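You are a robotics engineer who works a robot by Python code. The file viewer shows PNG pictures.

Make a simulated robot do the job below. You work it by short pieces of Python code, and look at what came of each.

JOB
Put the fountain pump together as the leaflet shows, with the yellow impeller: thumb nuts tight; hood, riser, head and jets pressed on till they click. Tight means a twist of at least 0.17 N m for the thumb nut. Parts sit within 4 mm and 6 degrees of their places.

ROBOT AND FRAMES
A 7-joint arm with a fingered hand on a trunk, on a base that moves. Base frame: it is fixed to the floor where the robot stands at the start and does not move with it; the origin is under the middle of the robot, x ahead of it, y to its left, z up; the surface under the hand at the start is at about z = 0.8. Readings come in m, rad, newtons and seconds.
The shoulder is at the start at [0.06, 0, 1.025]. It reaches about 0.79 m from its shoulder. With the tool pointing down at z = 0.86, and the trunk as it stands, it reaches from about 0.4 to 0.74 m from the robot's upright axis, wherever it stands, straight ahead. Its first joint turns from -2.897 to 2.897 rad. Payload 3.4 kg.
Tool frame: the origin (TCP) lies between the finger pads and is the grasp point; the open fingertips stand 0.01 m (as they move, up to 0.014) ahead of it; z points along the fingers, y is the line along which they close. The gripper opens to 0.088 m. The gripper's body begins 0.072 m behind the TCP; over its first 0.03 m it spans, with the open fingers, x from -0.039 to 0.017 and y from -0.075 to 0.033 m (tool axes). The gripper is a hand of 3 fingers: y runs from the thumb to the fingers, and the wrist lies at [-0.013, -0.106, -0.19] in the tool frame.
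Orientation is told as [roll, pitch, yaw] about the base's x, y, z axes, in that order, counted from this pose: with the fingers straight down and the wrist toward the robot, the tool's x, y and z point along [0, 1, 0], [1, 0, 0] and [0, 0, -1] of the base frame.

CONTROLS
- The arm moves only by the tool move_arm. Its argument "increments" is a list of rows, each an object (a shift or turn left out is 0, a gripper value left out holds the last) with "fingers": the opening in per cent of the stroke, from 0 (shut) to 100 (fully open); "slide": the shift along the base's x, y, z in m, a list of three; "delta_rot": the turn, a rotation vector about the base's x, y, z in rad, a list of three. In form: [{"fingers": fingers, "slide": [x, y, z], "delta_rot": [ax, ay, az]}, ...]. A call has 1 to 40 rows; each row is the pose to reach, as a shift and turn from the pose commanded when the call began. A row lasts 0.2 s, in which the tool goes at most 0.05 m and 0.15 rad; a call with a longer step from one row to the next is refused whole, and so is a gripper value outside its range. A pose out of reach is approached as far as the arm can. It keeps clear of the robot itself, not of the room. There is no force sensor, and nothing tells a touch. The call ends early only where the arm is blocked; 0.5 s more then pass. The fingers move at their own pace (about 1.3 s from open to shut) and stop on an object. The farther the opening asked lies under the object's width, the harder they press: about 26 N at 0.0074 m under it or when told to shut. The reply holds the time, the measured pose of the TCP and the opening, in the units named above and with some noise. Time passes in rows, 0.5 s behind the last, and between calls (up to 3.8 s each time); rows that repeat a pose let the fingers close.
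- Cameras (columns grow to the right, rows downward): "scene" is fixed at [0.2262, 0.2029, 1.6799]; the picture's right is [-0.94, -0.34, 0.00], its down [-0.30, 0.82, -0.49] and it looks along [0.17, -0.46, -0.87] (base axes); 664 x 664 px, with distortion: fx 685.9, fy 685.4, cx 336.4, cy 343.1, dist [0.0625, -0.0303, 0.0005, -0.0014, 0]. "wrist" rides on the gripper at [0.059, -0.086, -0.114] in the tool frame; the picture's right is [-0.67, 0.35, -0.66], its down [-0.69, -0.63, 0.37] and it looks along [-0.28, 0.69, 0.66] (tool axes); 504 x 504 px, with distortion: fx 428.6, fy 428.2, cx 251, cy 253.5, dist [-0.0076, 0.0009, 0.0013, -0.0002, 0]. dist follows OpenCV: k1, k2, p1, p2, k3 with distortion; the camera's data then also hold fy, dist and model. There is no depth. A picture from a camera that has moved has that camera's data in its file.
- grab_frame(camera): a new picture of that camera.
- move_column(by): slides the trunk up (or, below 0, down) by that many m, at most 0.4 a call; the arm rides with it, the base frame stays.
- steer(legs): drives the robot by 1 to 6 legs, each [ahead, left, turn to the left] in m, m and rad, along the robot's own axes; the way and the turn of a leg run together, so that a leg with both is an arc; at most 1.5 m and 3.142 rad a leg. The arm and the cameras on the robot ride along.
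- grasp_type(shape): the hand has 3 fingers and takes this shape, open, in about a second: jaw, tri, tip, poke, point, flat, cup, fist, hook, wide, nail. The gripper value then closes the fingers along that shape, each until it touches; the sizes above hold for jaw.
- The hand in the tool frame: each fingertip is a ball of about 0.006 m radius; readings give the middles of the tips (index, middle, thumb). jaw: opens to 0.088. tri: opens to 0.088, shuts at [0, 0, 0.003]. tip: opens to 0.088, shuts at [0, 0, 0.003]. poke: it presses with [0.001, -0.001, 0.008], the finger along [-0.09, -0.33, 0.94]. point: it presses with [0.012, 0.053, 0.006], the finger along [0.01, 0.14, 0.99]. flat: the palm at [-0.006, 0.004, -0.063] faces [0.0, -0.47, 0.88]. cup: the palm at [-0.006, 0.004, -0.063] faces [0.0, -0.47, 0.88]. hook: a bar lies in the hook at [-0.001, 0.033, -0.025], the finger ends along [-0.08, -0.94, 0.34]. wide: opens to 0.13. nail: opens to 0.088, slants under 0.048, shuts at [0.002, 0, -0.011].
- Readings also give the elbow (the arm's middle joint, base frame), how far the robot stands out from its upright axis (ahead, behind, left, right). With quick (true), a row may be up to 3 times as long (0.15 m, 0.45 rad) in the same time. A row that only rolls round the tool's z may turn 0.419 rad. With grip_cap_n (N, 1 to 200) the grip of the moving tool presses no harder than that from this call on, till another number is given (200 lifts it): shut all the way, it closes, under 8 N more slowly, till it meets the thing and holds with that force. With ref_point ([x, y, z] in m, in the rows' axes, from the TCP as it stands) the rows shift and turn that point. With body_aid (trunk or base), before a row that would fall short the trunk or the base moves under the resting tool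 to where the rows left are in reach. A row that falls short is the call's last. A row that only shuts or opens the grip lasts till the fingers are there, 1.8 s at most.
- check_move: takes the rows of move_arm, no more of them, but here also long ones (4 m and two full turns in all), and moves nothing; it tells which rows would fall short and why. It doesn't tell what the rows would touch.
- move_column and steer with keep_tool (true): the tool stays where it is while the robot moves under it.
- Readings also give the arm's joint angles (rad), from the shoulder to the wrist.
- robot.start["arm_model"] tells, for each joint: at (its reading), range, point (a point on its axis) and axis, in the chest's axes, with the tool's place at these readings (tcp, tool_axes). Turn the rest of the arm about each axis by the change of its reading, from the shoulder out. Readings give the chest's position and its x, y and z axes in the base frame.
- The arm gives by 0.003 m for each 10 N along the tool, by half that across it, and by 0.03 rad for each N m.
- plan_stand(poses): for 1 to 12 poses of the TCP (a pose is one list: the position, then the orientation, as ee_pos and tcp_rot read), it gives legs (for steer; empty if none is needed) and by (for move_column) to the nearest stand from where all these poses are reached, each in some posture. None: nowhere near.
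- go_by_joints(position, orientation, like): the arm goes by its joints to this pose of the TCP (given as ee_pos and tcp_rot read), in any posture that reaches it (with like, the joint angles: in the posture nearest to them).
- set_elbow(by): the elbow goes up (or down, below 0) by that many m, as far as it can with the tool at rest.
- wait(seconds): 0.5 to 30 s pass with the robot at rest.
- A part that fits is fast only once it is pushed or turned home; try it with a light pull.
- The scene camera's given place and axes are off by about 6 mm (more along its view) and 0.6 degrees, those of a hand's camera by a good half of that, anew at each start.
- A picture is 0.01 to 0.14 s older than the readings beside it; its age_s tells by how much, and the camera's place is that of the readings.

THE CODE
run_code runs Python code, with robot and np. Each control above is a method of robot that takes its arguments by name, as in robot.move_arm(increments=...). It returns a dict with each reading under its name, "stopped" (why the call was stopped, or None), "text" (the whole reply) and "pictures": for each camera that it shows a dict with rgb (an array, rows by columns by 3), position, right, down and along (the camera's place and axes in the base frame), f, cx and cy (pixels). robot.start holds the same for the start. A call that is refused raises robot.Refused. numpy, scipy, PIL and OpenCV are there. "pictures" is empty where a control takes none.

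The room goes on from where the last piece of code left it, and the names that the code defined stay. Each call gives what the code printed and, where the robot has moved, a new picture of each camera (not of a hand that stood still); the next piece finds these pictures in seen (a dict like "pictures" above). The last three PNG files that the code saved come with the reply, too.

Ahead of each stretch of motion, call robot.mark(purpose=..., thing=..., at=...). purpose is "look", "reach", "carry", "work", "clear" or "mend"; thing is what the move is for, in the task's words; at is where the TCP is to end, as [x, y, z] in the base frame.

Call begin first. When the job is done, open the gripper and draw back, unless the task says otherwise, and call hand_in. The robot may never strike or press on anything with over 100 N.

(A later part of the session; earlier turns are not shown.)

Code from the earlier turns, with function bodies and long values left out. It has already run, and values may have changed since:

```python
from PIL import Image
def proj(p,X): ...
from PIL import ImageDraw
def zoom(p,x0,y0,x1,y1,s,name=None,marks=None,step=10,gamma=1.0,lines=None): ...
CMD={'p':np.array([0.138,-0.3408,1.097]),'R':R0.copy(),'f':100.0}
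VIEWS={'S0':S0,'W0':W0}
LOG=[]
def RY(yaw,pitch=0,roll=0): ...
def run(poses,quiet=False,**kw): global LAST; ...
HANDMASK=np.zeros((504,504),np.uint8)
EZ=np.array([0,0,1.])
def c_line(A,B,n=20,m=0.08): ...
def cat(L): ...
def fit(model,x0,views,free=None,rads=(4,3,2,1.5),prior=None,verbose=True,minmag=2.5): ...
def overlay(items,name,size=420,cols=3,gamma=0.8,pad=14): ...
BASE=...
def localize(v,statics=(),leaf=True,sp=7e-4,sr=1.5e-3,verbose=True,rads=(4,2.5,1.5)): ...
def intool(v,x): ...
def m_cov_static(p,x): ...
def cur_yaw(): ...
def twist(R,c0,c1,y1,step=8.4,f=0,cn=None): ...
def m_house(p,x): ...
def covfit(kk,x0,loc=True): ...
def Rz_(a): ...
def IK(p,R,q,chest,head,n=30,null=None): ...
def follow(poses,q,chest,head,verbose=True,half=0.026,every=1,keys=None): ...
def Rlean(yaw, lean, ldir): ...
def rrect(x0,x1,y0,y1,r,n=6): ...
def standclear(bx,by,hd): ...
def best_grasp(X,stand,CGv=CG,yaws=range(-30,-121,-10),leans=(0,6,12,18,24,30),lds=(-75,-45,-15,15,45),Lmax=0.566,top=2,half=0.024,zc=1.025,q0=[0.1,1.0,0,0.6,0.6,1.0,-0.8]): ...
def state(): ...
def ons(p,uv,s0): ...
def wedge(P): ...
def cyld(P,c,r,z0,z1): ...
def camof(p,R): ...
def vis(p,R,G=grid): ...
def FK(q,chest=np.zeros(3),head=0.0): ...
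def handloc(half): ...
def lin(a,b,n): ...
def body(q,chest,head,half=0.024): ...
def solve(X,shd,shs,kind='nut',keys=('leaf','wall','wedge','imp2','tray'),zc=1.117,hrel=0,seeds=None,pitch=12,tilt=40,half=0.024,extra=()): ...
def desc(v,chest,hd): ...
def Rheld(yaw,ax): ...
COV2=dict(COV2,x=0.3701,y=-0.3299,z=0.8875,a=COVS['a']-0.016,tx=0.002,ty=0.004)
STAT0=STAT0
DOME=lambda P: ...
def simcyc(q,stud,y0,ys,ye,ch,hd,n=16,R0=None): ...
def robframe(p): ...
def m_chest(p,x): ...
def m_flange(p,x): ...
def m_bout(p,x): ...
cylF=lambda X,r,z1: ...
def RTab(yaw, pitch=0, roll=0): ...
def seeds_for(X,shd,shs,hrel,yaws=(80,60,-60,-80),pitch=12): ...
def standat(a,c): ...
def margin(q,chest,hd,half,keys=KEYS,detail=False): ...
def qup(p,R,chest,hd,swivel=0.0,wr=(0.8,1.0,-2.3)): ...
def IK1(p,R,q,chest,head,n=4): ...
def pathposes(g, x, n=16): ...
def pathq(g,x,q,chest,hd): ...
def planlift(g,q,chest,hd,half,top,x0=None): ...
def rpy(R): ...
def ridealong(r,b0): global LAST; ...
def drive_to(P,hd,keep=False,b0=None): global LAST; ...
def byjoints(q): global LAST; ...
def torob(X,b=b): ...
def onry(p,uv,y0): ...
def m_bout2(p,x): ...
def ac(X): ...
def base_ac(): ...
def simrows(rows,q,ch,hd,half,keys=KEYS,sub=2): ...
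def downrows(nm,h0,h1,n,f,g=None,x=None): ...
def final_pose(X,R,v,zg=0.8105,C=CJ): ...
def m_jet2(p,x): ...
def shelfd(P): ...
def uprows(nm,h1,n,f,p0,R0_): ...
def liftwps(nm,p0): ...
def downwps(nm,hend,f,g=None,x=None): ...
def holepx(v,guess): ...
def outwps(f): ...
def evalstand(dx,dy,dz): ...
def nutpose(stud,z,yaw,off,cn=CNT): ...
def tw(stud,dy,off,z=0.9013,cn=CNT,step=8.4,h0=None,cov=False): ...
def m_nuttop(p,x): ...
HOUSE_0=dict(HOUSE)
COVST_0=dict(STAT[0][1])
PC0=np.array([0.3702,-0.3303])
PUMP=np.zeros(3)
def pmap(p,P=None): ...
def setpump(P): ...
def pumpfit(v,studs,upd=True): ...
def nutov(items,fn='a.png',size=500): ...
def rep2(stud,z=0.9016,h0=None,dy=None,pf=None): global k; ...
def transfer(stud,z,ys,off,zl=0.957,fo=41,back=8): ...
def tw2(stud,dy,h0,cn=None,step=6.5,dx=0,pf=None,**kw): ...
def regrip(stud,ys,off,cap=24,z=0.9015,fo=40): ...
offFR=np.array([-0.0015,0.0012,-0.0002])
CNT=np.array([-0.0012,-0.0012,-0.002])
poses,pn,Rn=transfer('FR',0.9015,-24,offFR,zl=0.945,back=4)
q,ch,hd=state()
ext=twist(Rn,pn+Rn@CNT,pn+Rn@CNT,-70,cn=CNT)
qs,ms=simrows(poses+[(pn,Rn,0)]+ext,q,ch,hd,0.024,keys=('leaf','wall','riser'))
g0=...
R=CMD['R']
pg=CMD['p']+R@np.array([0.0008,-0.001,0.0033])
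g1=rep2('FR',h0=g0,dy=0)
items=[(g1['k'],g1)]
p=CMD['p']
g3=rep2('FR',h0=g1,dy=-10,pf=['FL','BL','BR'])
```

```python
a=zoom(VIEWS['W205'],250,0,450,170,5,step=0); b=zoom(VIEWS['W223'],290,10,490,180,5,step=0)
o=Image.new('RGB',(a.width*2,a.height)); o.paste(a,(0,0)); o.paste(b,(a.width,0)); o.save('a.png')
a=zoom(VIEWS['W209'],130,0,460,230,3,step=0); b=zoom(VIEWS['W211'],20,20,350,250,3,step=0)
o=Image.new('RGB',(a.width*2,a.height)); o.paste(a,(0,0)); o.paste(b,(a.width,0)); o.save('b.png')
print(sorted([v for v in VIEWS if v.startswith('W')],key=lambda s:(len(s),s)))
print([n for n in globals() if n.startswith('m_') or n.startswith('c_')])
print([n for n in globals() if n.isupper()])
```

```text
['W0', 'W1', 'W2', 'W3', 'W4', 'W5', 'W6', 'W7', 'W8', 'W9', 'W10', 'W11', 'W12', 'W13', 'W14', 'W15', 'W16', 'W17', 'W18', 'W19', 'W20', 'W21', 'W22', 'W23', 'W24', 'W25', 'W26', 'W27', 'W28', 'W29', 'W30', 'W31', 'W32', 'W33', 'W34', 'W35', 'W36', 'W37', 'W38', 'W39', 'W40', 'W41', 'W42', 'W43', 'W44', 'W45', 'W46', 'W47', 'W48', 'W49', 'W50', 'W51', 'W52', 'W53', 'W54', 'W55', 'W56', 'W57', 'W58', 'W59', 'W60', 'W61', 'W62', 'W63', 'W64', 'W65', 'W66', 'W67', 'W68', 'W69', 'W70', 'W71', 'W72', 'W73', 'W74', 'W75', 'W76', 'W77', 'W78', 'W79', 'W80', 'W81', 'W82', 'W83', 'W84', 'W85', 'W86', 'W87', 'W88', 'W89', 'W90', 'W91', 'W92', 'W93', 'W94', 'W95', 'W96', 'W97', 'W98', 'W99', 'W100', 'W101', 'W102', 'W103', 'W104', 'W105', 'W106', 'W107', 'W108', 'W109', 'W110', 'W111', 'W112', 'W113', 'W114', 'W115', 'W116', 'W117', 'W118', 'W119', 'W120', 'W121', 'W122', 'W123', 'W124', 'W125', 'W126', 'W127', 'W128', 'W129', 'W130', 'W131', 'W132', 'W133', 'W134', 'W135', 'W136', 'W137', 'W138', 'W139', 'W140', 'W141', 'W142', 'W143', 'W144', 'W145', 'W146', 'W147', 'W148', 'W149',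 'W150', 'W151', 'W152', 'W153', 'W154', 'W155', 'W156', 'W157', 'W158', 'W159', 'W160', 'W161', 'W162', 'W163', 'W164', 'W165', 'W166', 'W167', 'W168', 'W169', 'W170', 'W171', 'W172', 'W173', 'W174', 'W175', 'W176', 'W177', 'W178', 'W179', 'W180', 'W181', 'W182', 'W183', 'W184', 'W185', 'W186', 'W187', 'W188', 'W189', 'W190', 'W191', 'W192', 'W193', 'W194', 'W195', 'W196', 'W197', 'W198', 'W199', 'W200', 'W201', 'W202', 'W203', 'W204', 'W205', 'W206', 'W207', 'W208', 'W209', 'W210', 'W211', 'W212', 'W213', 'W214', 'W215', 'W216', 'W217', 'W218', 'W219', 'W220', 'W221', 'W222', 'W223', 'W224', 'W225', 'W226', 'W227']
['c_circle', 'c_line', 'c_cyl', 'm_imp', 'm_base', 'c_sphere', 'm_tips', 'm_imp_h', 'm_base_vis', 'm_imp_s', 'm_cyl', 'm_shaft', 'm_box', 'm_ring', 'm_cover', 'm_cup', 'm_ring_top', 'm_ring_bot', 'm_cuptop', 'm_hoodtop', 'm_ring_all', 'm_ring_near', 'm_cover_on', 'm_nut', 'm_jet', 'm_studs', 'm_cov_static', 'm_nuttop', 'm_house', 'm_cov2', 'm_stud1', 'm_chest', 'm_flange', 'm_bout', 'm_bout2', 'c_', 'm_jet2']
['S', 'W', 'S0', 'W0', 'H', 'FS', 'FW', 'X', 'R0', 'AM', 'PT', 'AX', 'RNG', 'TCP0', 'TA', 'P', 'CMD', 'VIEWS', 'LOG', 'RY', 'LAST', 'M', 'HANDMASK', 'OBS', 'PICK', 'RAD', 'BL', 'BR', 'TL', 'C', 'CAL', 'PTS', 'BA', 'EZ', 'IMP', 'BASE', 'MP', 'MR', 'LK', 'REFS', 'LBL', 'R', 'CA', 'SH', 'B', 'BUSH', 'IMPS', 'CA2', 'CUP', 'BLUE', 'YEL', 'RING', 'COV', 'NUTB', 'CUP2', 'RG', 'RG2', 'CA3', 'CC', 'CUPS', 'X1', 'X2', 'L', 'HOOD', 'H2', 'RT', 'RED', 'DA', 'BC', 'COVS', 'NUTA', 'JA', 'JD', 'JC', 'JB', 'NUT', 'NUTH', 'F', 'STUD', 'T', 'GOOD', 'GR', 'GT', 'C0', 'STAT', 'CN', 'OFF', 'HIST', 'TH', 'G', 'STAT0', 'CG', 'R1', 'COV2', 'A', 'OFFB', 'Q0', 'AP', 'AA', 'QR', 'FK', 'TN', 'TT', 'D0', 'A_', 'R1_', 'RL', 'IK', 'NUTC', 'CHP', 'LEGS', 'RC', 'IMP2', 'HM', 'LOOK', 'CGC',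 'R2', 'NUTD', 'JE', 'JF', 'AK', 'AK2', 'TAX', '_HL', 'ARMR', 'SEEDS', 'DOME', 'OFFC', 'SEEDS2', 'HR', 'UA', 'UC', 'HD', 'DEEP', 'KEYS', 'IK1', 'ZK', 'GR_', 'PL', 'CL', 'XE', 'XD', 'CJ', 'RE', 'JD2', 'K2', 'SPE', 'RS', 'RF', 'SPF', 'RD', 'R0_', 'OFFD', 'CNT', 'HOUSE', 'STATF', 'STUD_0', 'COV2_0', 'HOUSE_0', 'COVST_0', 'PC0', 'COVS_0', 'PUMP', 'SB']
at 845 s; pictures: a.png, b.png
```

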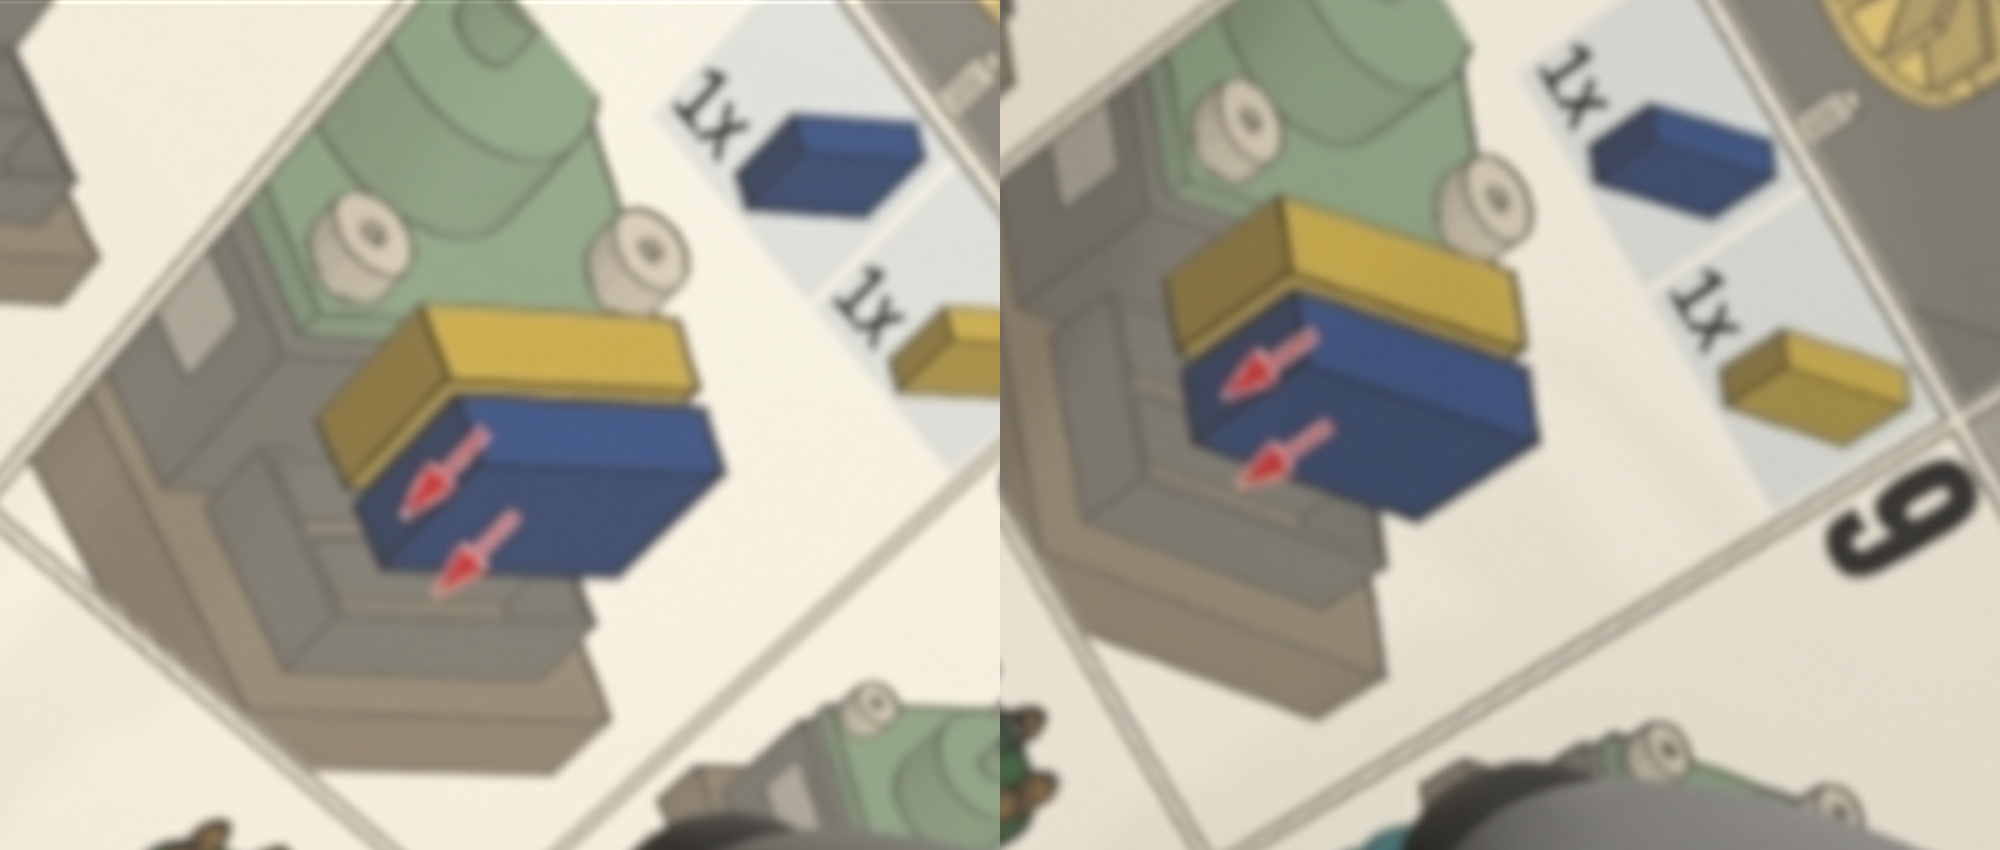

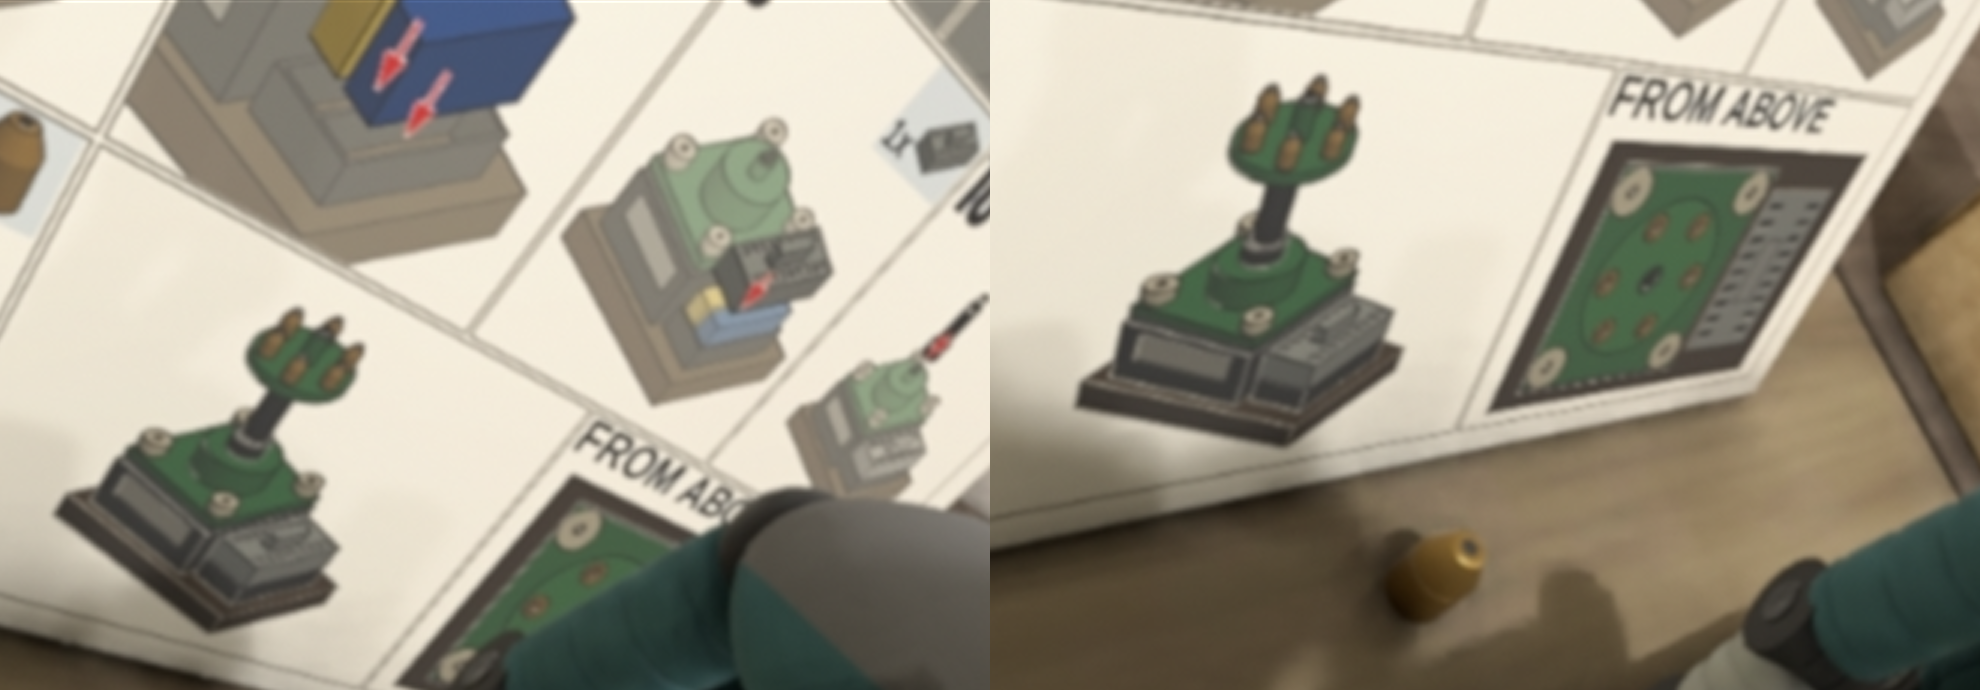

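```python
def tiles(names,c,half,fn,size=480,cols=4,gamma=0.6,marks=None):
    im=Image.new('RGB',(size*min(cols,len(names)),size*int(np.ceil(len(names)/cols))))
    for i,v in enumerate(names):
        p=VIEWS[v]; uv=proj(p,c)[0]; h=half*p['f']/max(0.03,(np.array(c)-p['position'])@np.array(p['along']))
        t=zoom(p,uv[0]-h,uv[1]-h,uv[0]+h,uv[1]+h,size/(2*h),gamma=gamma,step=0,marks=None if marks is None else proj(p,marks)); ImageDraw.Draw(t).text((3,3),v,fill=(0,255,0))
        im.paste(t,(size*(i%cols),size*(i//cols)))
    im.save(fn)
tiles(['W106','W107','W108','W167','W175','W176','W182','W187','W203','W222','S106','S227'],np.array([0.347,-0.425,0.845]),0.075,'a.png')
print(BASE)
```

```text
{'x': np.float64(0.3660294393014258), 'y': np.float64(-0.32973022402572094), 'z': np.float64(0.8749728798918721), 'a': np.float64(-0.2196112081081838), 'h': np.float64(0.06193194468764931), 's': np.float64(0.04786926391682445), 'rw': np.float64(0.014102384506238087), 'rs': np.float64(0.0028164490592440957), 'zs': np.float64(0.9068454744130688), 'ru': np.float64(0.0029715814685385977), 'zu': np.float64(0.9014577515827372)}
at 845 s; pictures: a.png
```

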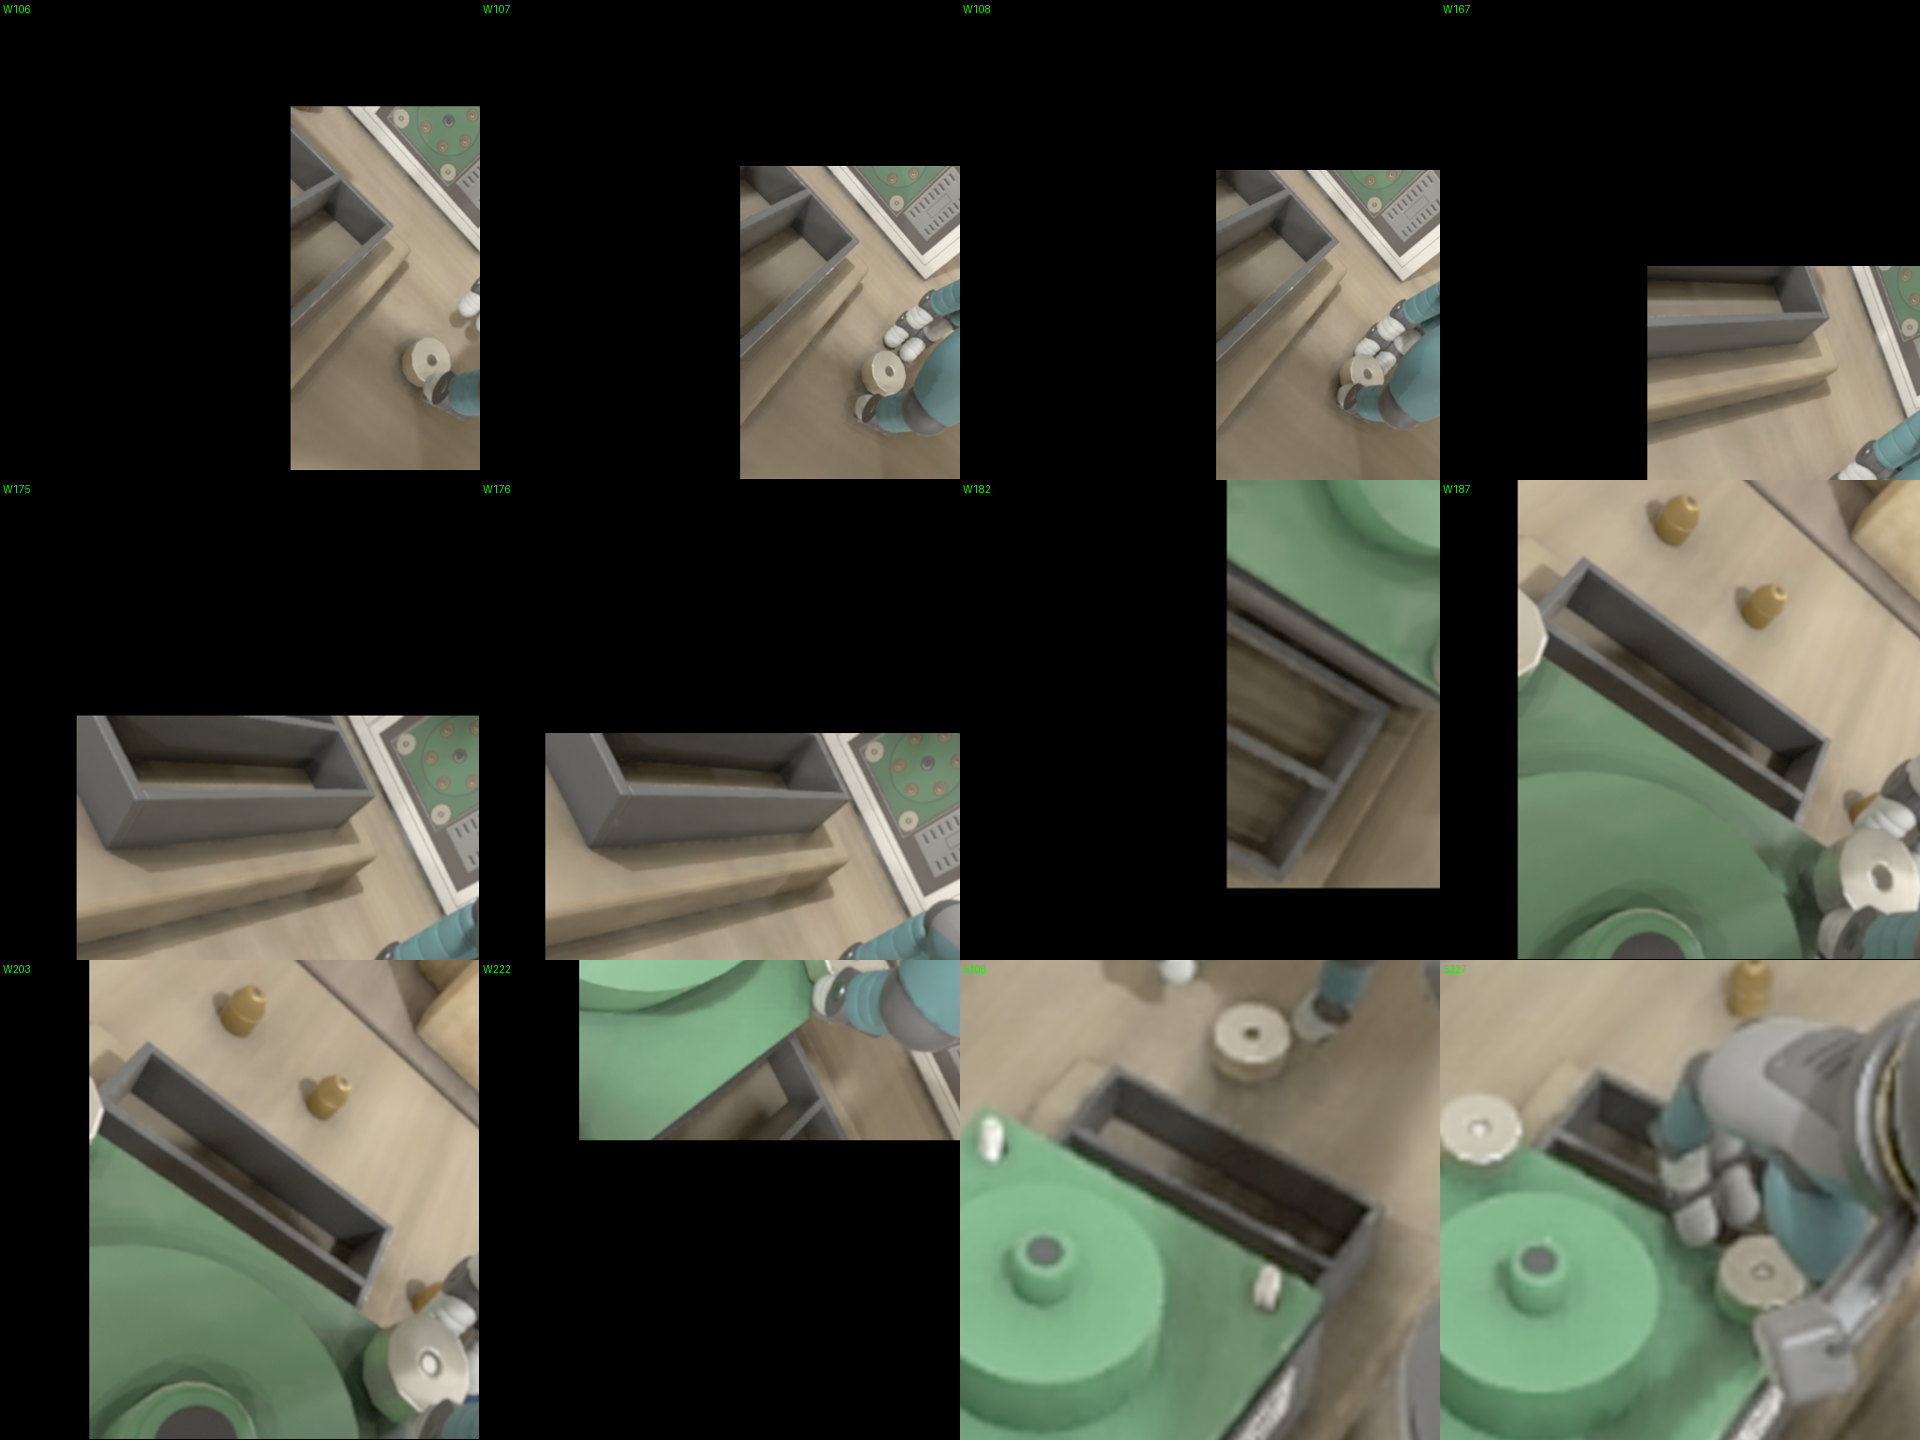

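```python
PA0=-0.2414
def PF(u,v,z,P=None):
    P=PUMP if P is None else P; a=PA0+P[2]; c,s=np.cos(a),np.sin(a); return np.array([PC0[0]+P[0]+c*u-s*v,PC0[1]+P[1]+s*u+c*v,z])
def toPF(X,P=None):
    P=PUMP if P is None else P; a=PA0+P[2]; c,s=np.cos(a),np.sin(a); X=np.atleast_2d(X); d=X[:,:2]-PC0-P[:2]; return np.squeeze(np.c_[c*d[:,0]+s*d[:,1],-s*d[:,0]+c*d[:,1],X[:,2]])
def hitbox(A,B,lo,hi):
    d=B-A; 
    with np.errstate(divide='ignore',invalid='ignore'):
        t1=(np.array(lo)-A)/d; t2=(np.array(hi)-A)/d
    tn=np.minimum(t1,t2).max(1); tf=np.maximum(t1,t2).min(1); return (tn<tf)&(tf>0.002)&(tn<1)
def frame_pts(x,P):
    G=lambda u,v,z=None: PF(x['uc']+u,v,x['zt'] if z is None else z,P); lu,w=x['lu'],x['w']; L=[]
    def rect(a,va,vb):
        cs=[(a,va),(a,vb),(-a,vb),(-a,va)]
        for i in range(4): L.append(c_line(G(*cs[i]),G(*cs[(i+1)%4]),(8,20)[i%2],0.06))
    rect(lu,x['v0'],x['v1']); rect(lu-w,x['v0']-w,x['vd']+x['wd']/2); rect(lu-w,x['vd']-x['wd']/2,x['v1']+w)
    return cat(L)
def m_frame(p,x):
    P=p.get('pump',PUMP); X,T=frame_pts(x,P)
    if 'visF' not in p:
        A=toPF(X,P); B=np.tile(toPF(p['position'],P),(len(A),1)); p['visF']=~hitbox(A,B,(-0.064,-0.064,0.8),(0.064,0.064,0.8895))
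        for su in (-1,1): p['visF']&=~hitbox(A,B,(su*0.048-0.014,-0.062,0.8),(su*0.048+0.014,-0.034,0.903))
    return [(X[p['visF']],T[p['visF']])]
vs=['W106','W107','W108','W167','W175','W176','W182','W187','W203','S106']
for v in vs: VIEWS[v]['pump']=np.zeros(3)
print(toPF(np.array([[0.293,-0.442,0.848],[0.387,-0.463,0.848]]),np.zeros(3)))
FRM=dict(uc=0.0,lu=0.049,w=0.003,wd=0.003,v0=-0.067,v1=-0.126,vd=-0.0965,zt=0.848)
overlay([(v,m_frame,FRM) for v in vs],'a.png',size=480,cols=4,gamma=0.6)
```

```text
[[-0.0483 -0.1269  0.848 ]
 [ 0.048  -0.1248  0.848 ]]
at 845 s; pictures: a.png
```

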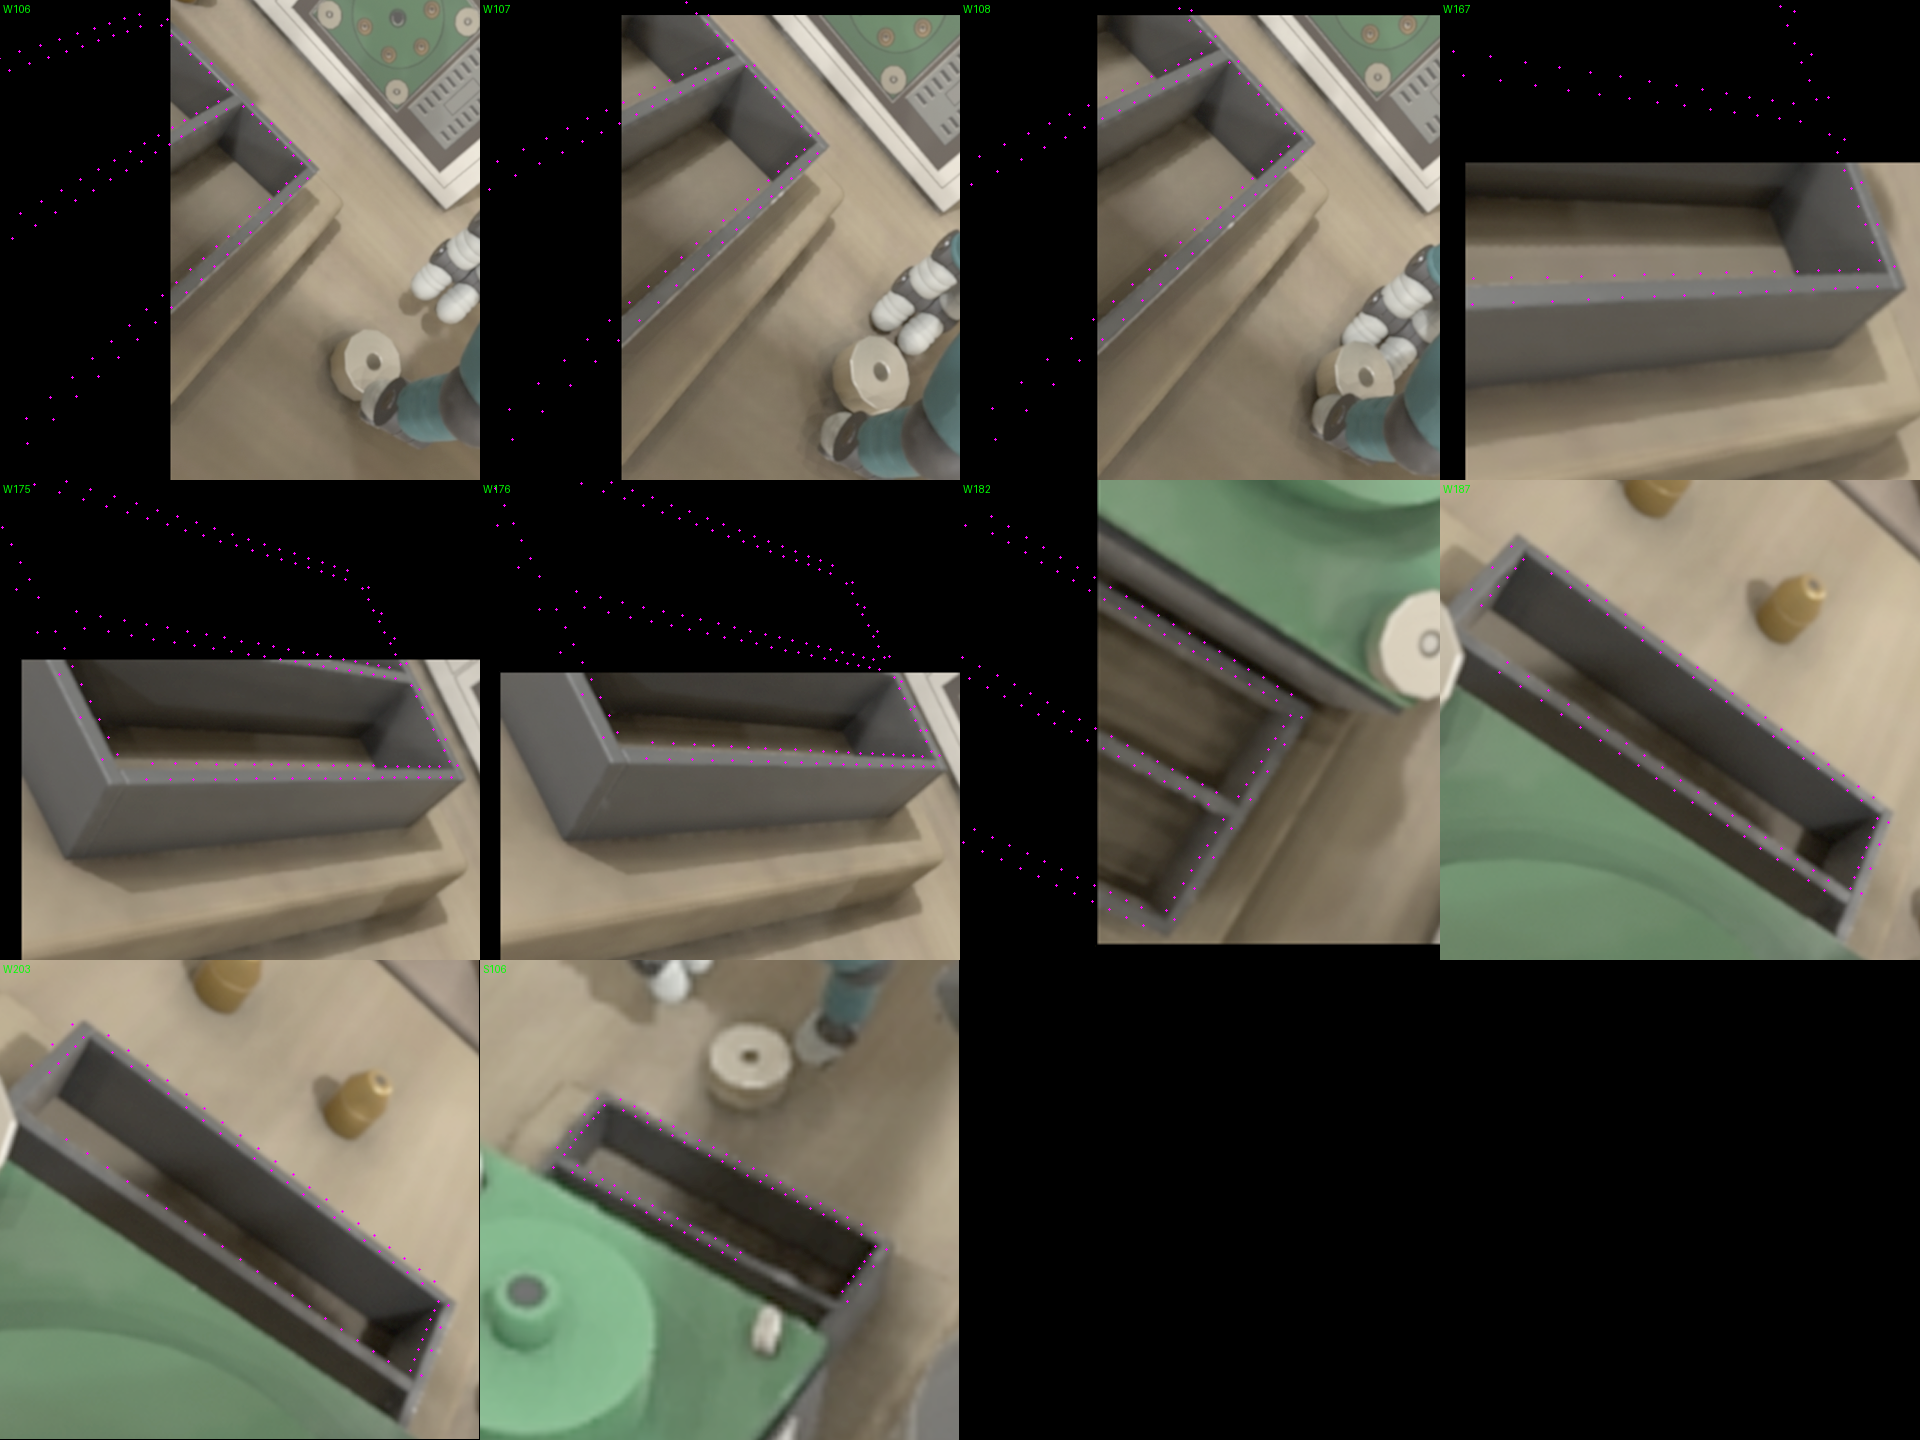

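```python
STAT_old=[(m_cov_static,COVST_0)]+STAT0[:-1]+[(m_house,HOUSE_0)]
localize('W203',STAT_old,sp=5e-4,sr=1e-3); 
FRM=dict(uc=0.0,lu=0.0497,w=0.003,wd=0.003,v0=-0.068,v1=-0.1265,vd=-0.0972,zt=0.8475)
FRM=fit(m_frame,FRM,vs,rads=(4,3,2,1.5),minmag=1.5)
def m_framebot(p,x):
    P=p.get('pump',PUMP); G=lambda u,v: PF(FRM['uc']+u,v,x['zb'],P); lu=FRM['lu']
    return [c_line(G(lu,FRM['v1']),G(-lu,FRM['v1']),20),c_line(G(-lu,FRM['v1']),G(-lu,FRM['v1']+0.02),8)]
FB=fit(m_framebot,dict(zb=0.822),['W167','W175','W176'],rads=(8,5,3,2),minmag=1.5)
overlay([(v,m_frame,FRM) for v in ['W107','W175','W182','W187','W203','S106']]+[('W175',m_framebot,FB),('W176',m_framebot,FB)],'a.png',size=480,cols=4,gamma=0.6)
```

```text
W203 leaf 0 edges 102 med 0.46 corr [-0.1 -1.  -0.5 -2.6  1.  -0.6] sd [0.1  0.09 0.12] tool [ 0.3083 -0.3655  0.8994] tool-cmd mm [-4.9 -0.1 -0. ] deg [-0.45  0.14  0.38]
{'uc': (0.0, 0.0), 'lu': (0.0499, 0.0), 'w': (0.003, 0.0), 'wd': (0.003, 0.0), 'v0': (-0.0673, 0.0), 'v1': (-0.1266, 0.0), 'vd': (-0.0971, 0.0), 'zt': (0.8479, 0.0)} n 644 med 0.4
{'zb': (0.8253, 0.0)} n 66 med 0.21
at 845 s; pictures: a.png
```

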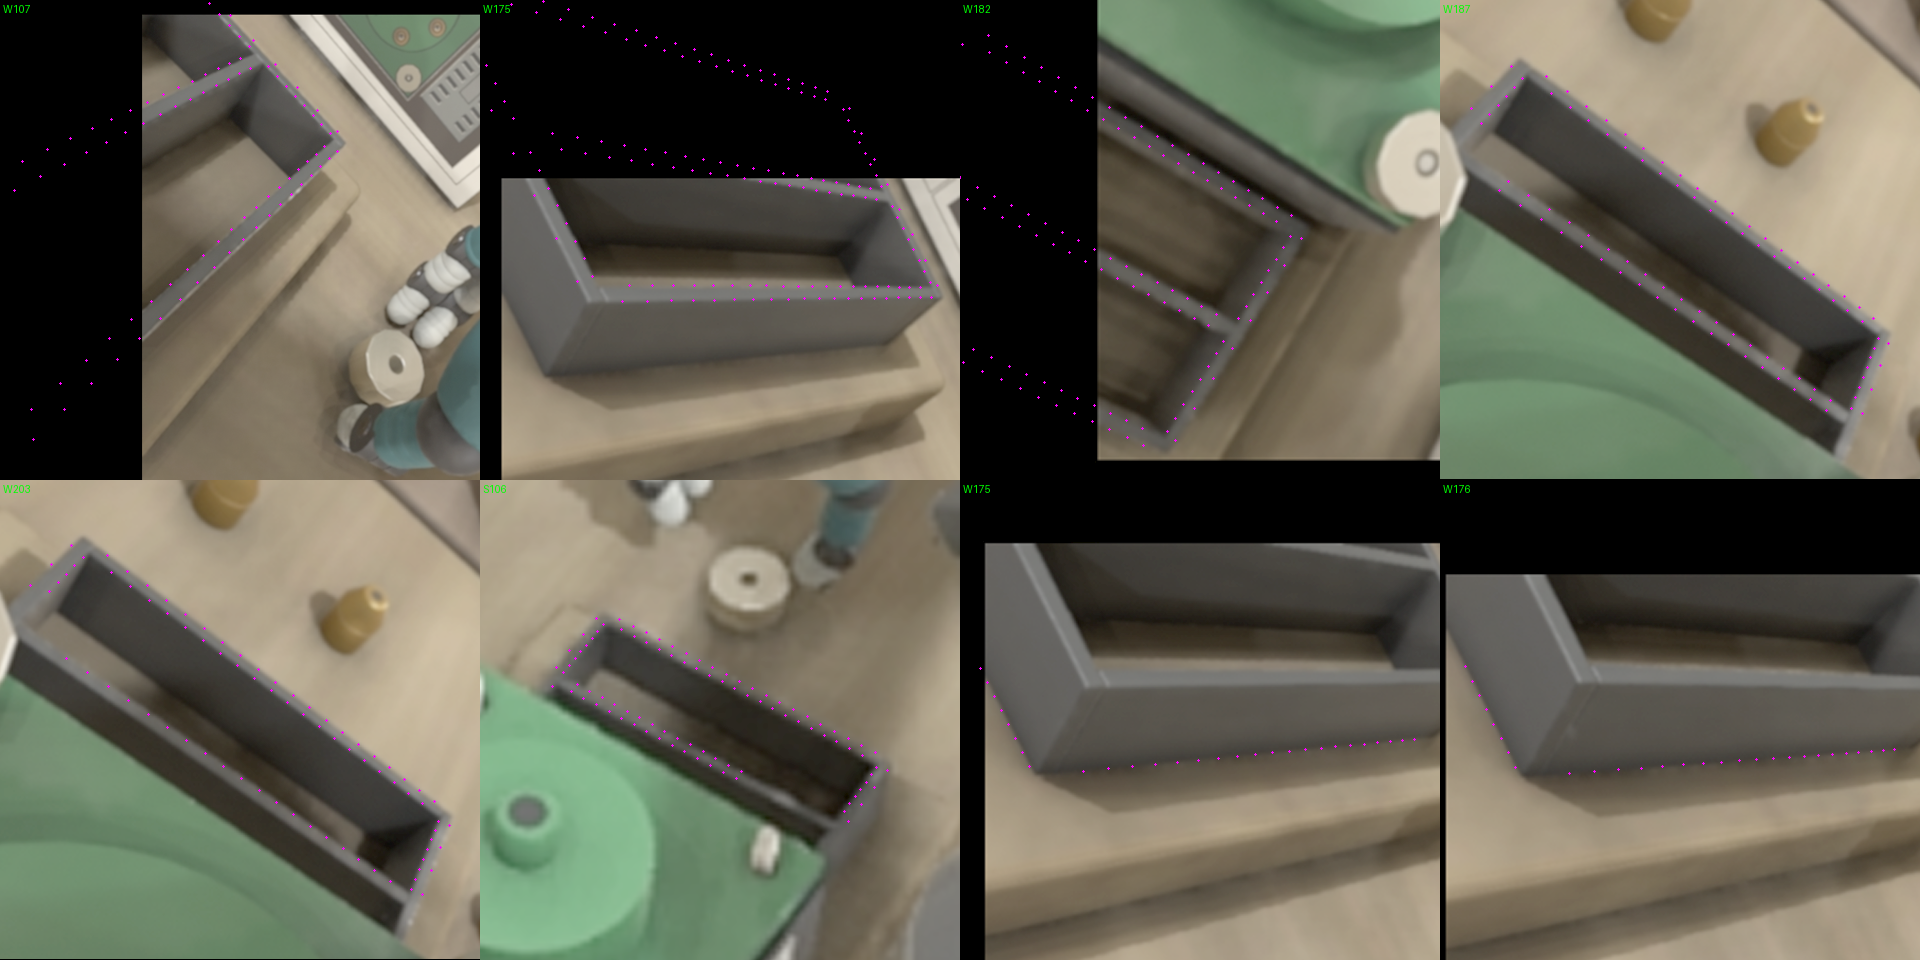

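```python
def bestviews(c,n=8,minsep=0.03,margin=60):
    out=[]
    for v,p in VIEWS.items():
        if not v.startswith('W'): continue
        d=np.array(c)-p['position']; z=d@np.array(p['along'])
        if z<0.05: continue
        if np.linalg.norm(d)/z>1.3: continue
        uv=proj(p,c)[0]
        if not (margin*0.15/z<uv[0]<504-margin*0.15/z and margin*0.15/z<uv[1]<504-margin*0.15/z): continue
        if HANDMASK[int(uv[1]),int(uv[0])] and p.get('mask',HANDMASK)[int(uv[1]),int(uv[0])]: continue
        out.append((z,v))
    out.sort(); sel=[]
    for z,v in out:
        if all(np.linalg.norm(VIEWS[v]['position']-VIEWS[s]['position'])>minsep for s in sel): sel.append(v)
        if len(sel)==n: break
    return sel
vr=bestviews([0.240,-0.331,0.845],7,margin=30); print(vr)
tiles(vr+['S227'],np.array([0.240,-0.331,0.842]),0.055,'a.png')
vh=bestviews([0.3589,0.05,0.825],7); print(vh)
tiles(vh+['S227'],np.array([0.3589,0.05,0.825]),0.06,'b.png')
vo=bestviews([0.555,-0.084,0.82],7); print(vo)
tiles(vo+['S227'],np.array([0.555,-0.084,0.815]),0.065,'c.png')
print(set(rd['shape'] for rd,_,_ in LOG))
```

```text
['W203', 'W208', 'W1', 'W0']
['W212', 'W62', 'W160']
['W6', 'W31', 'W29', 'W28', 'W52', 'W51', 'W50']
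{'jaw'}
at 845 s; pictures: a.png, b.png, c.png
```

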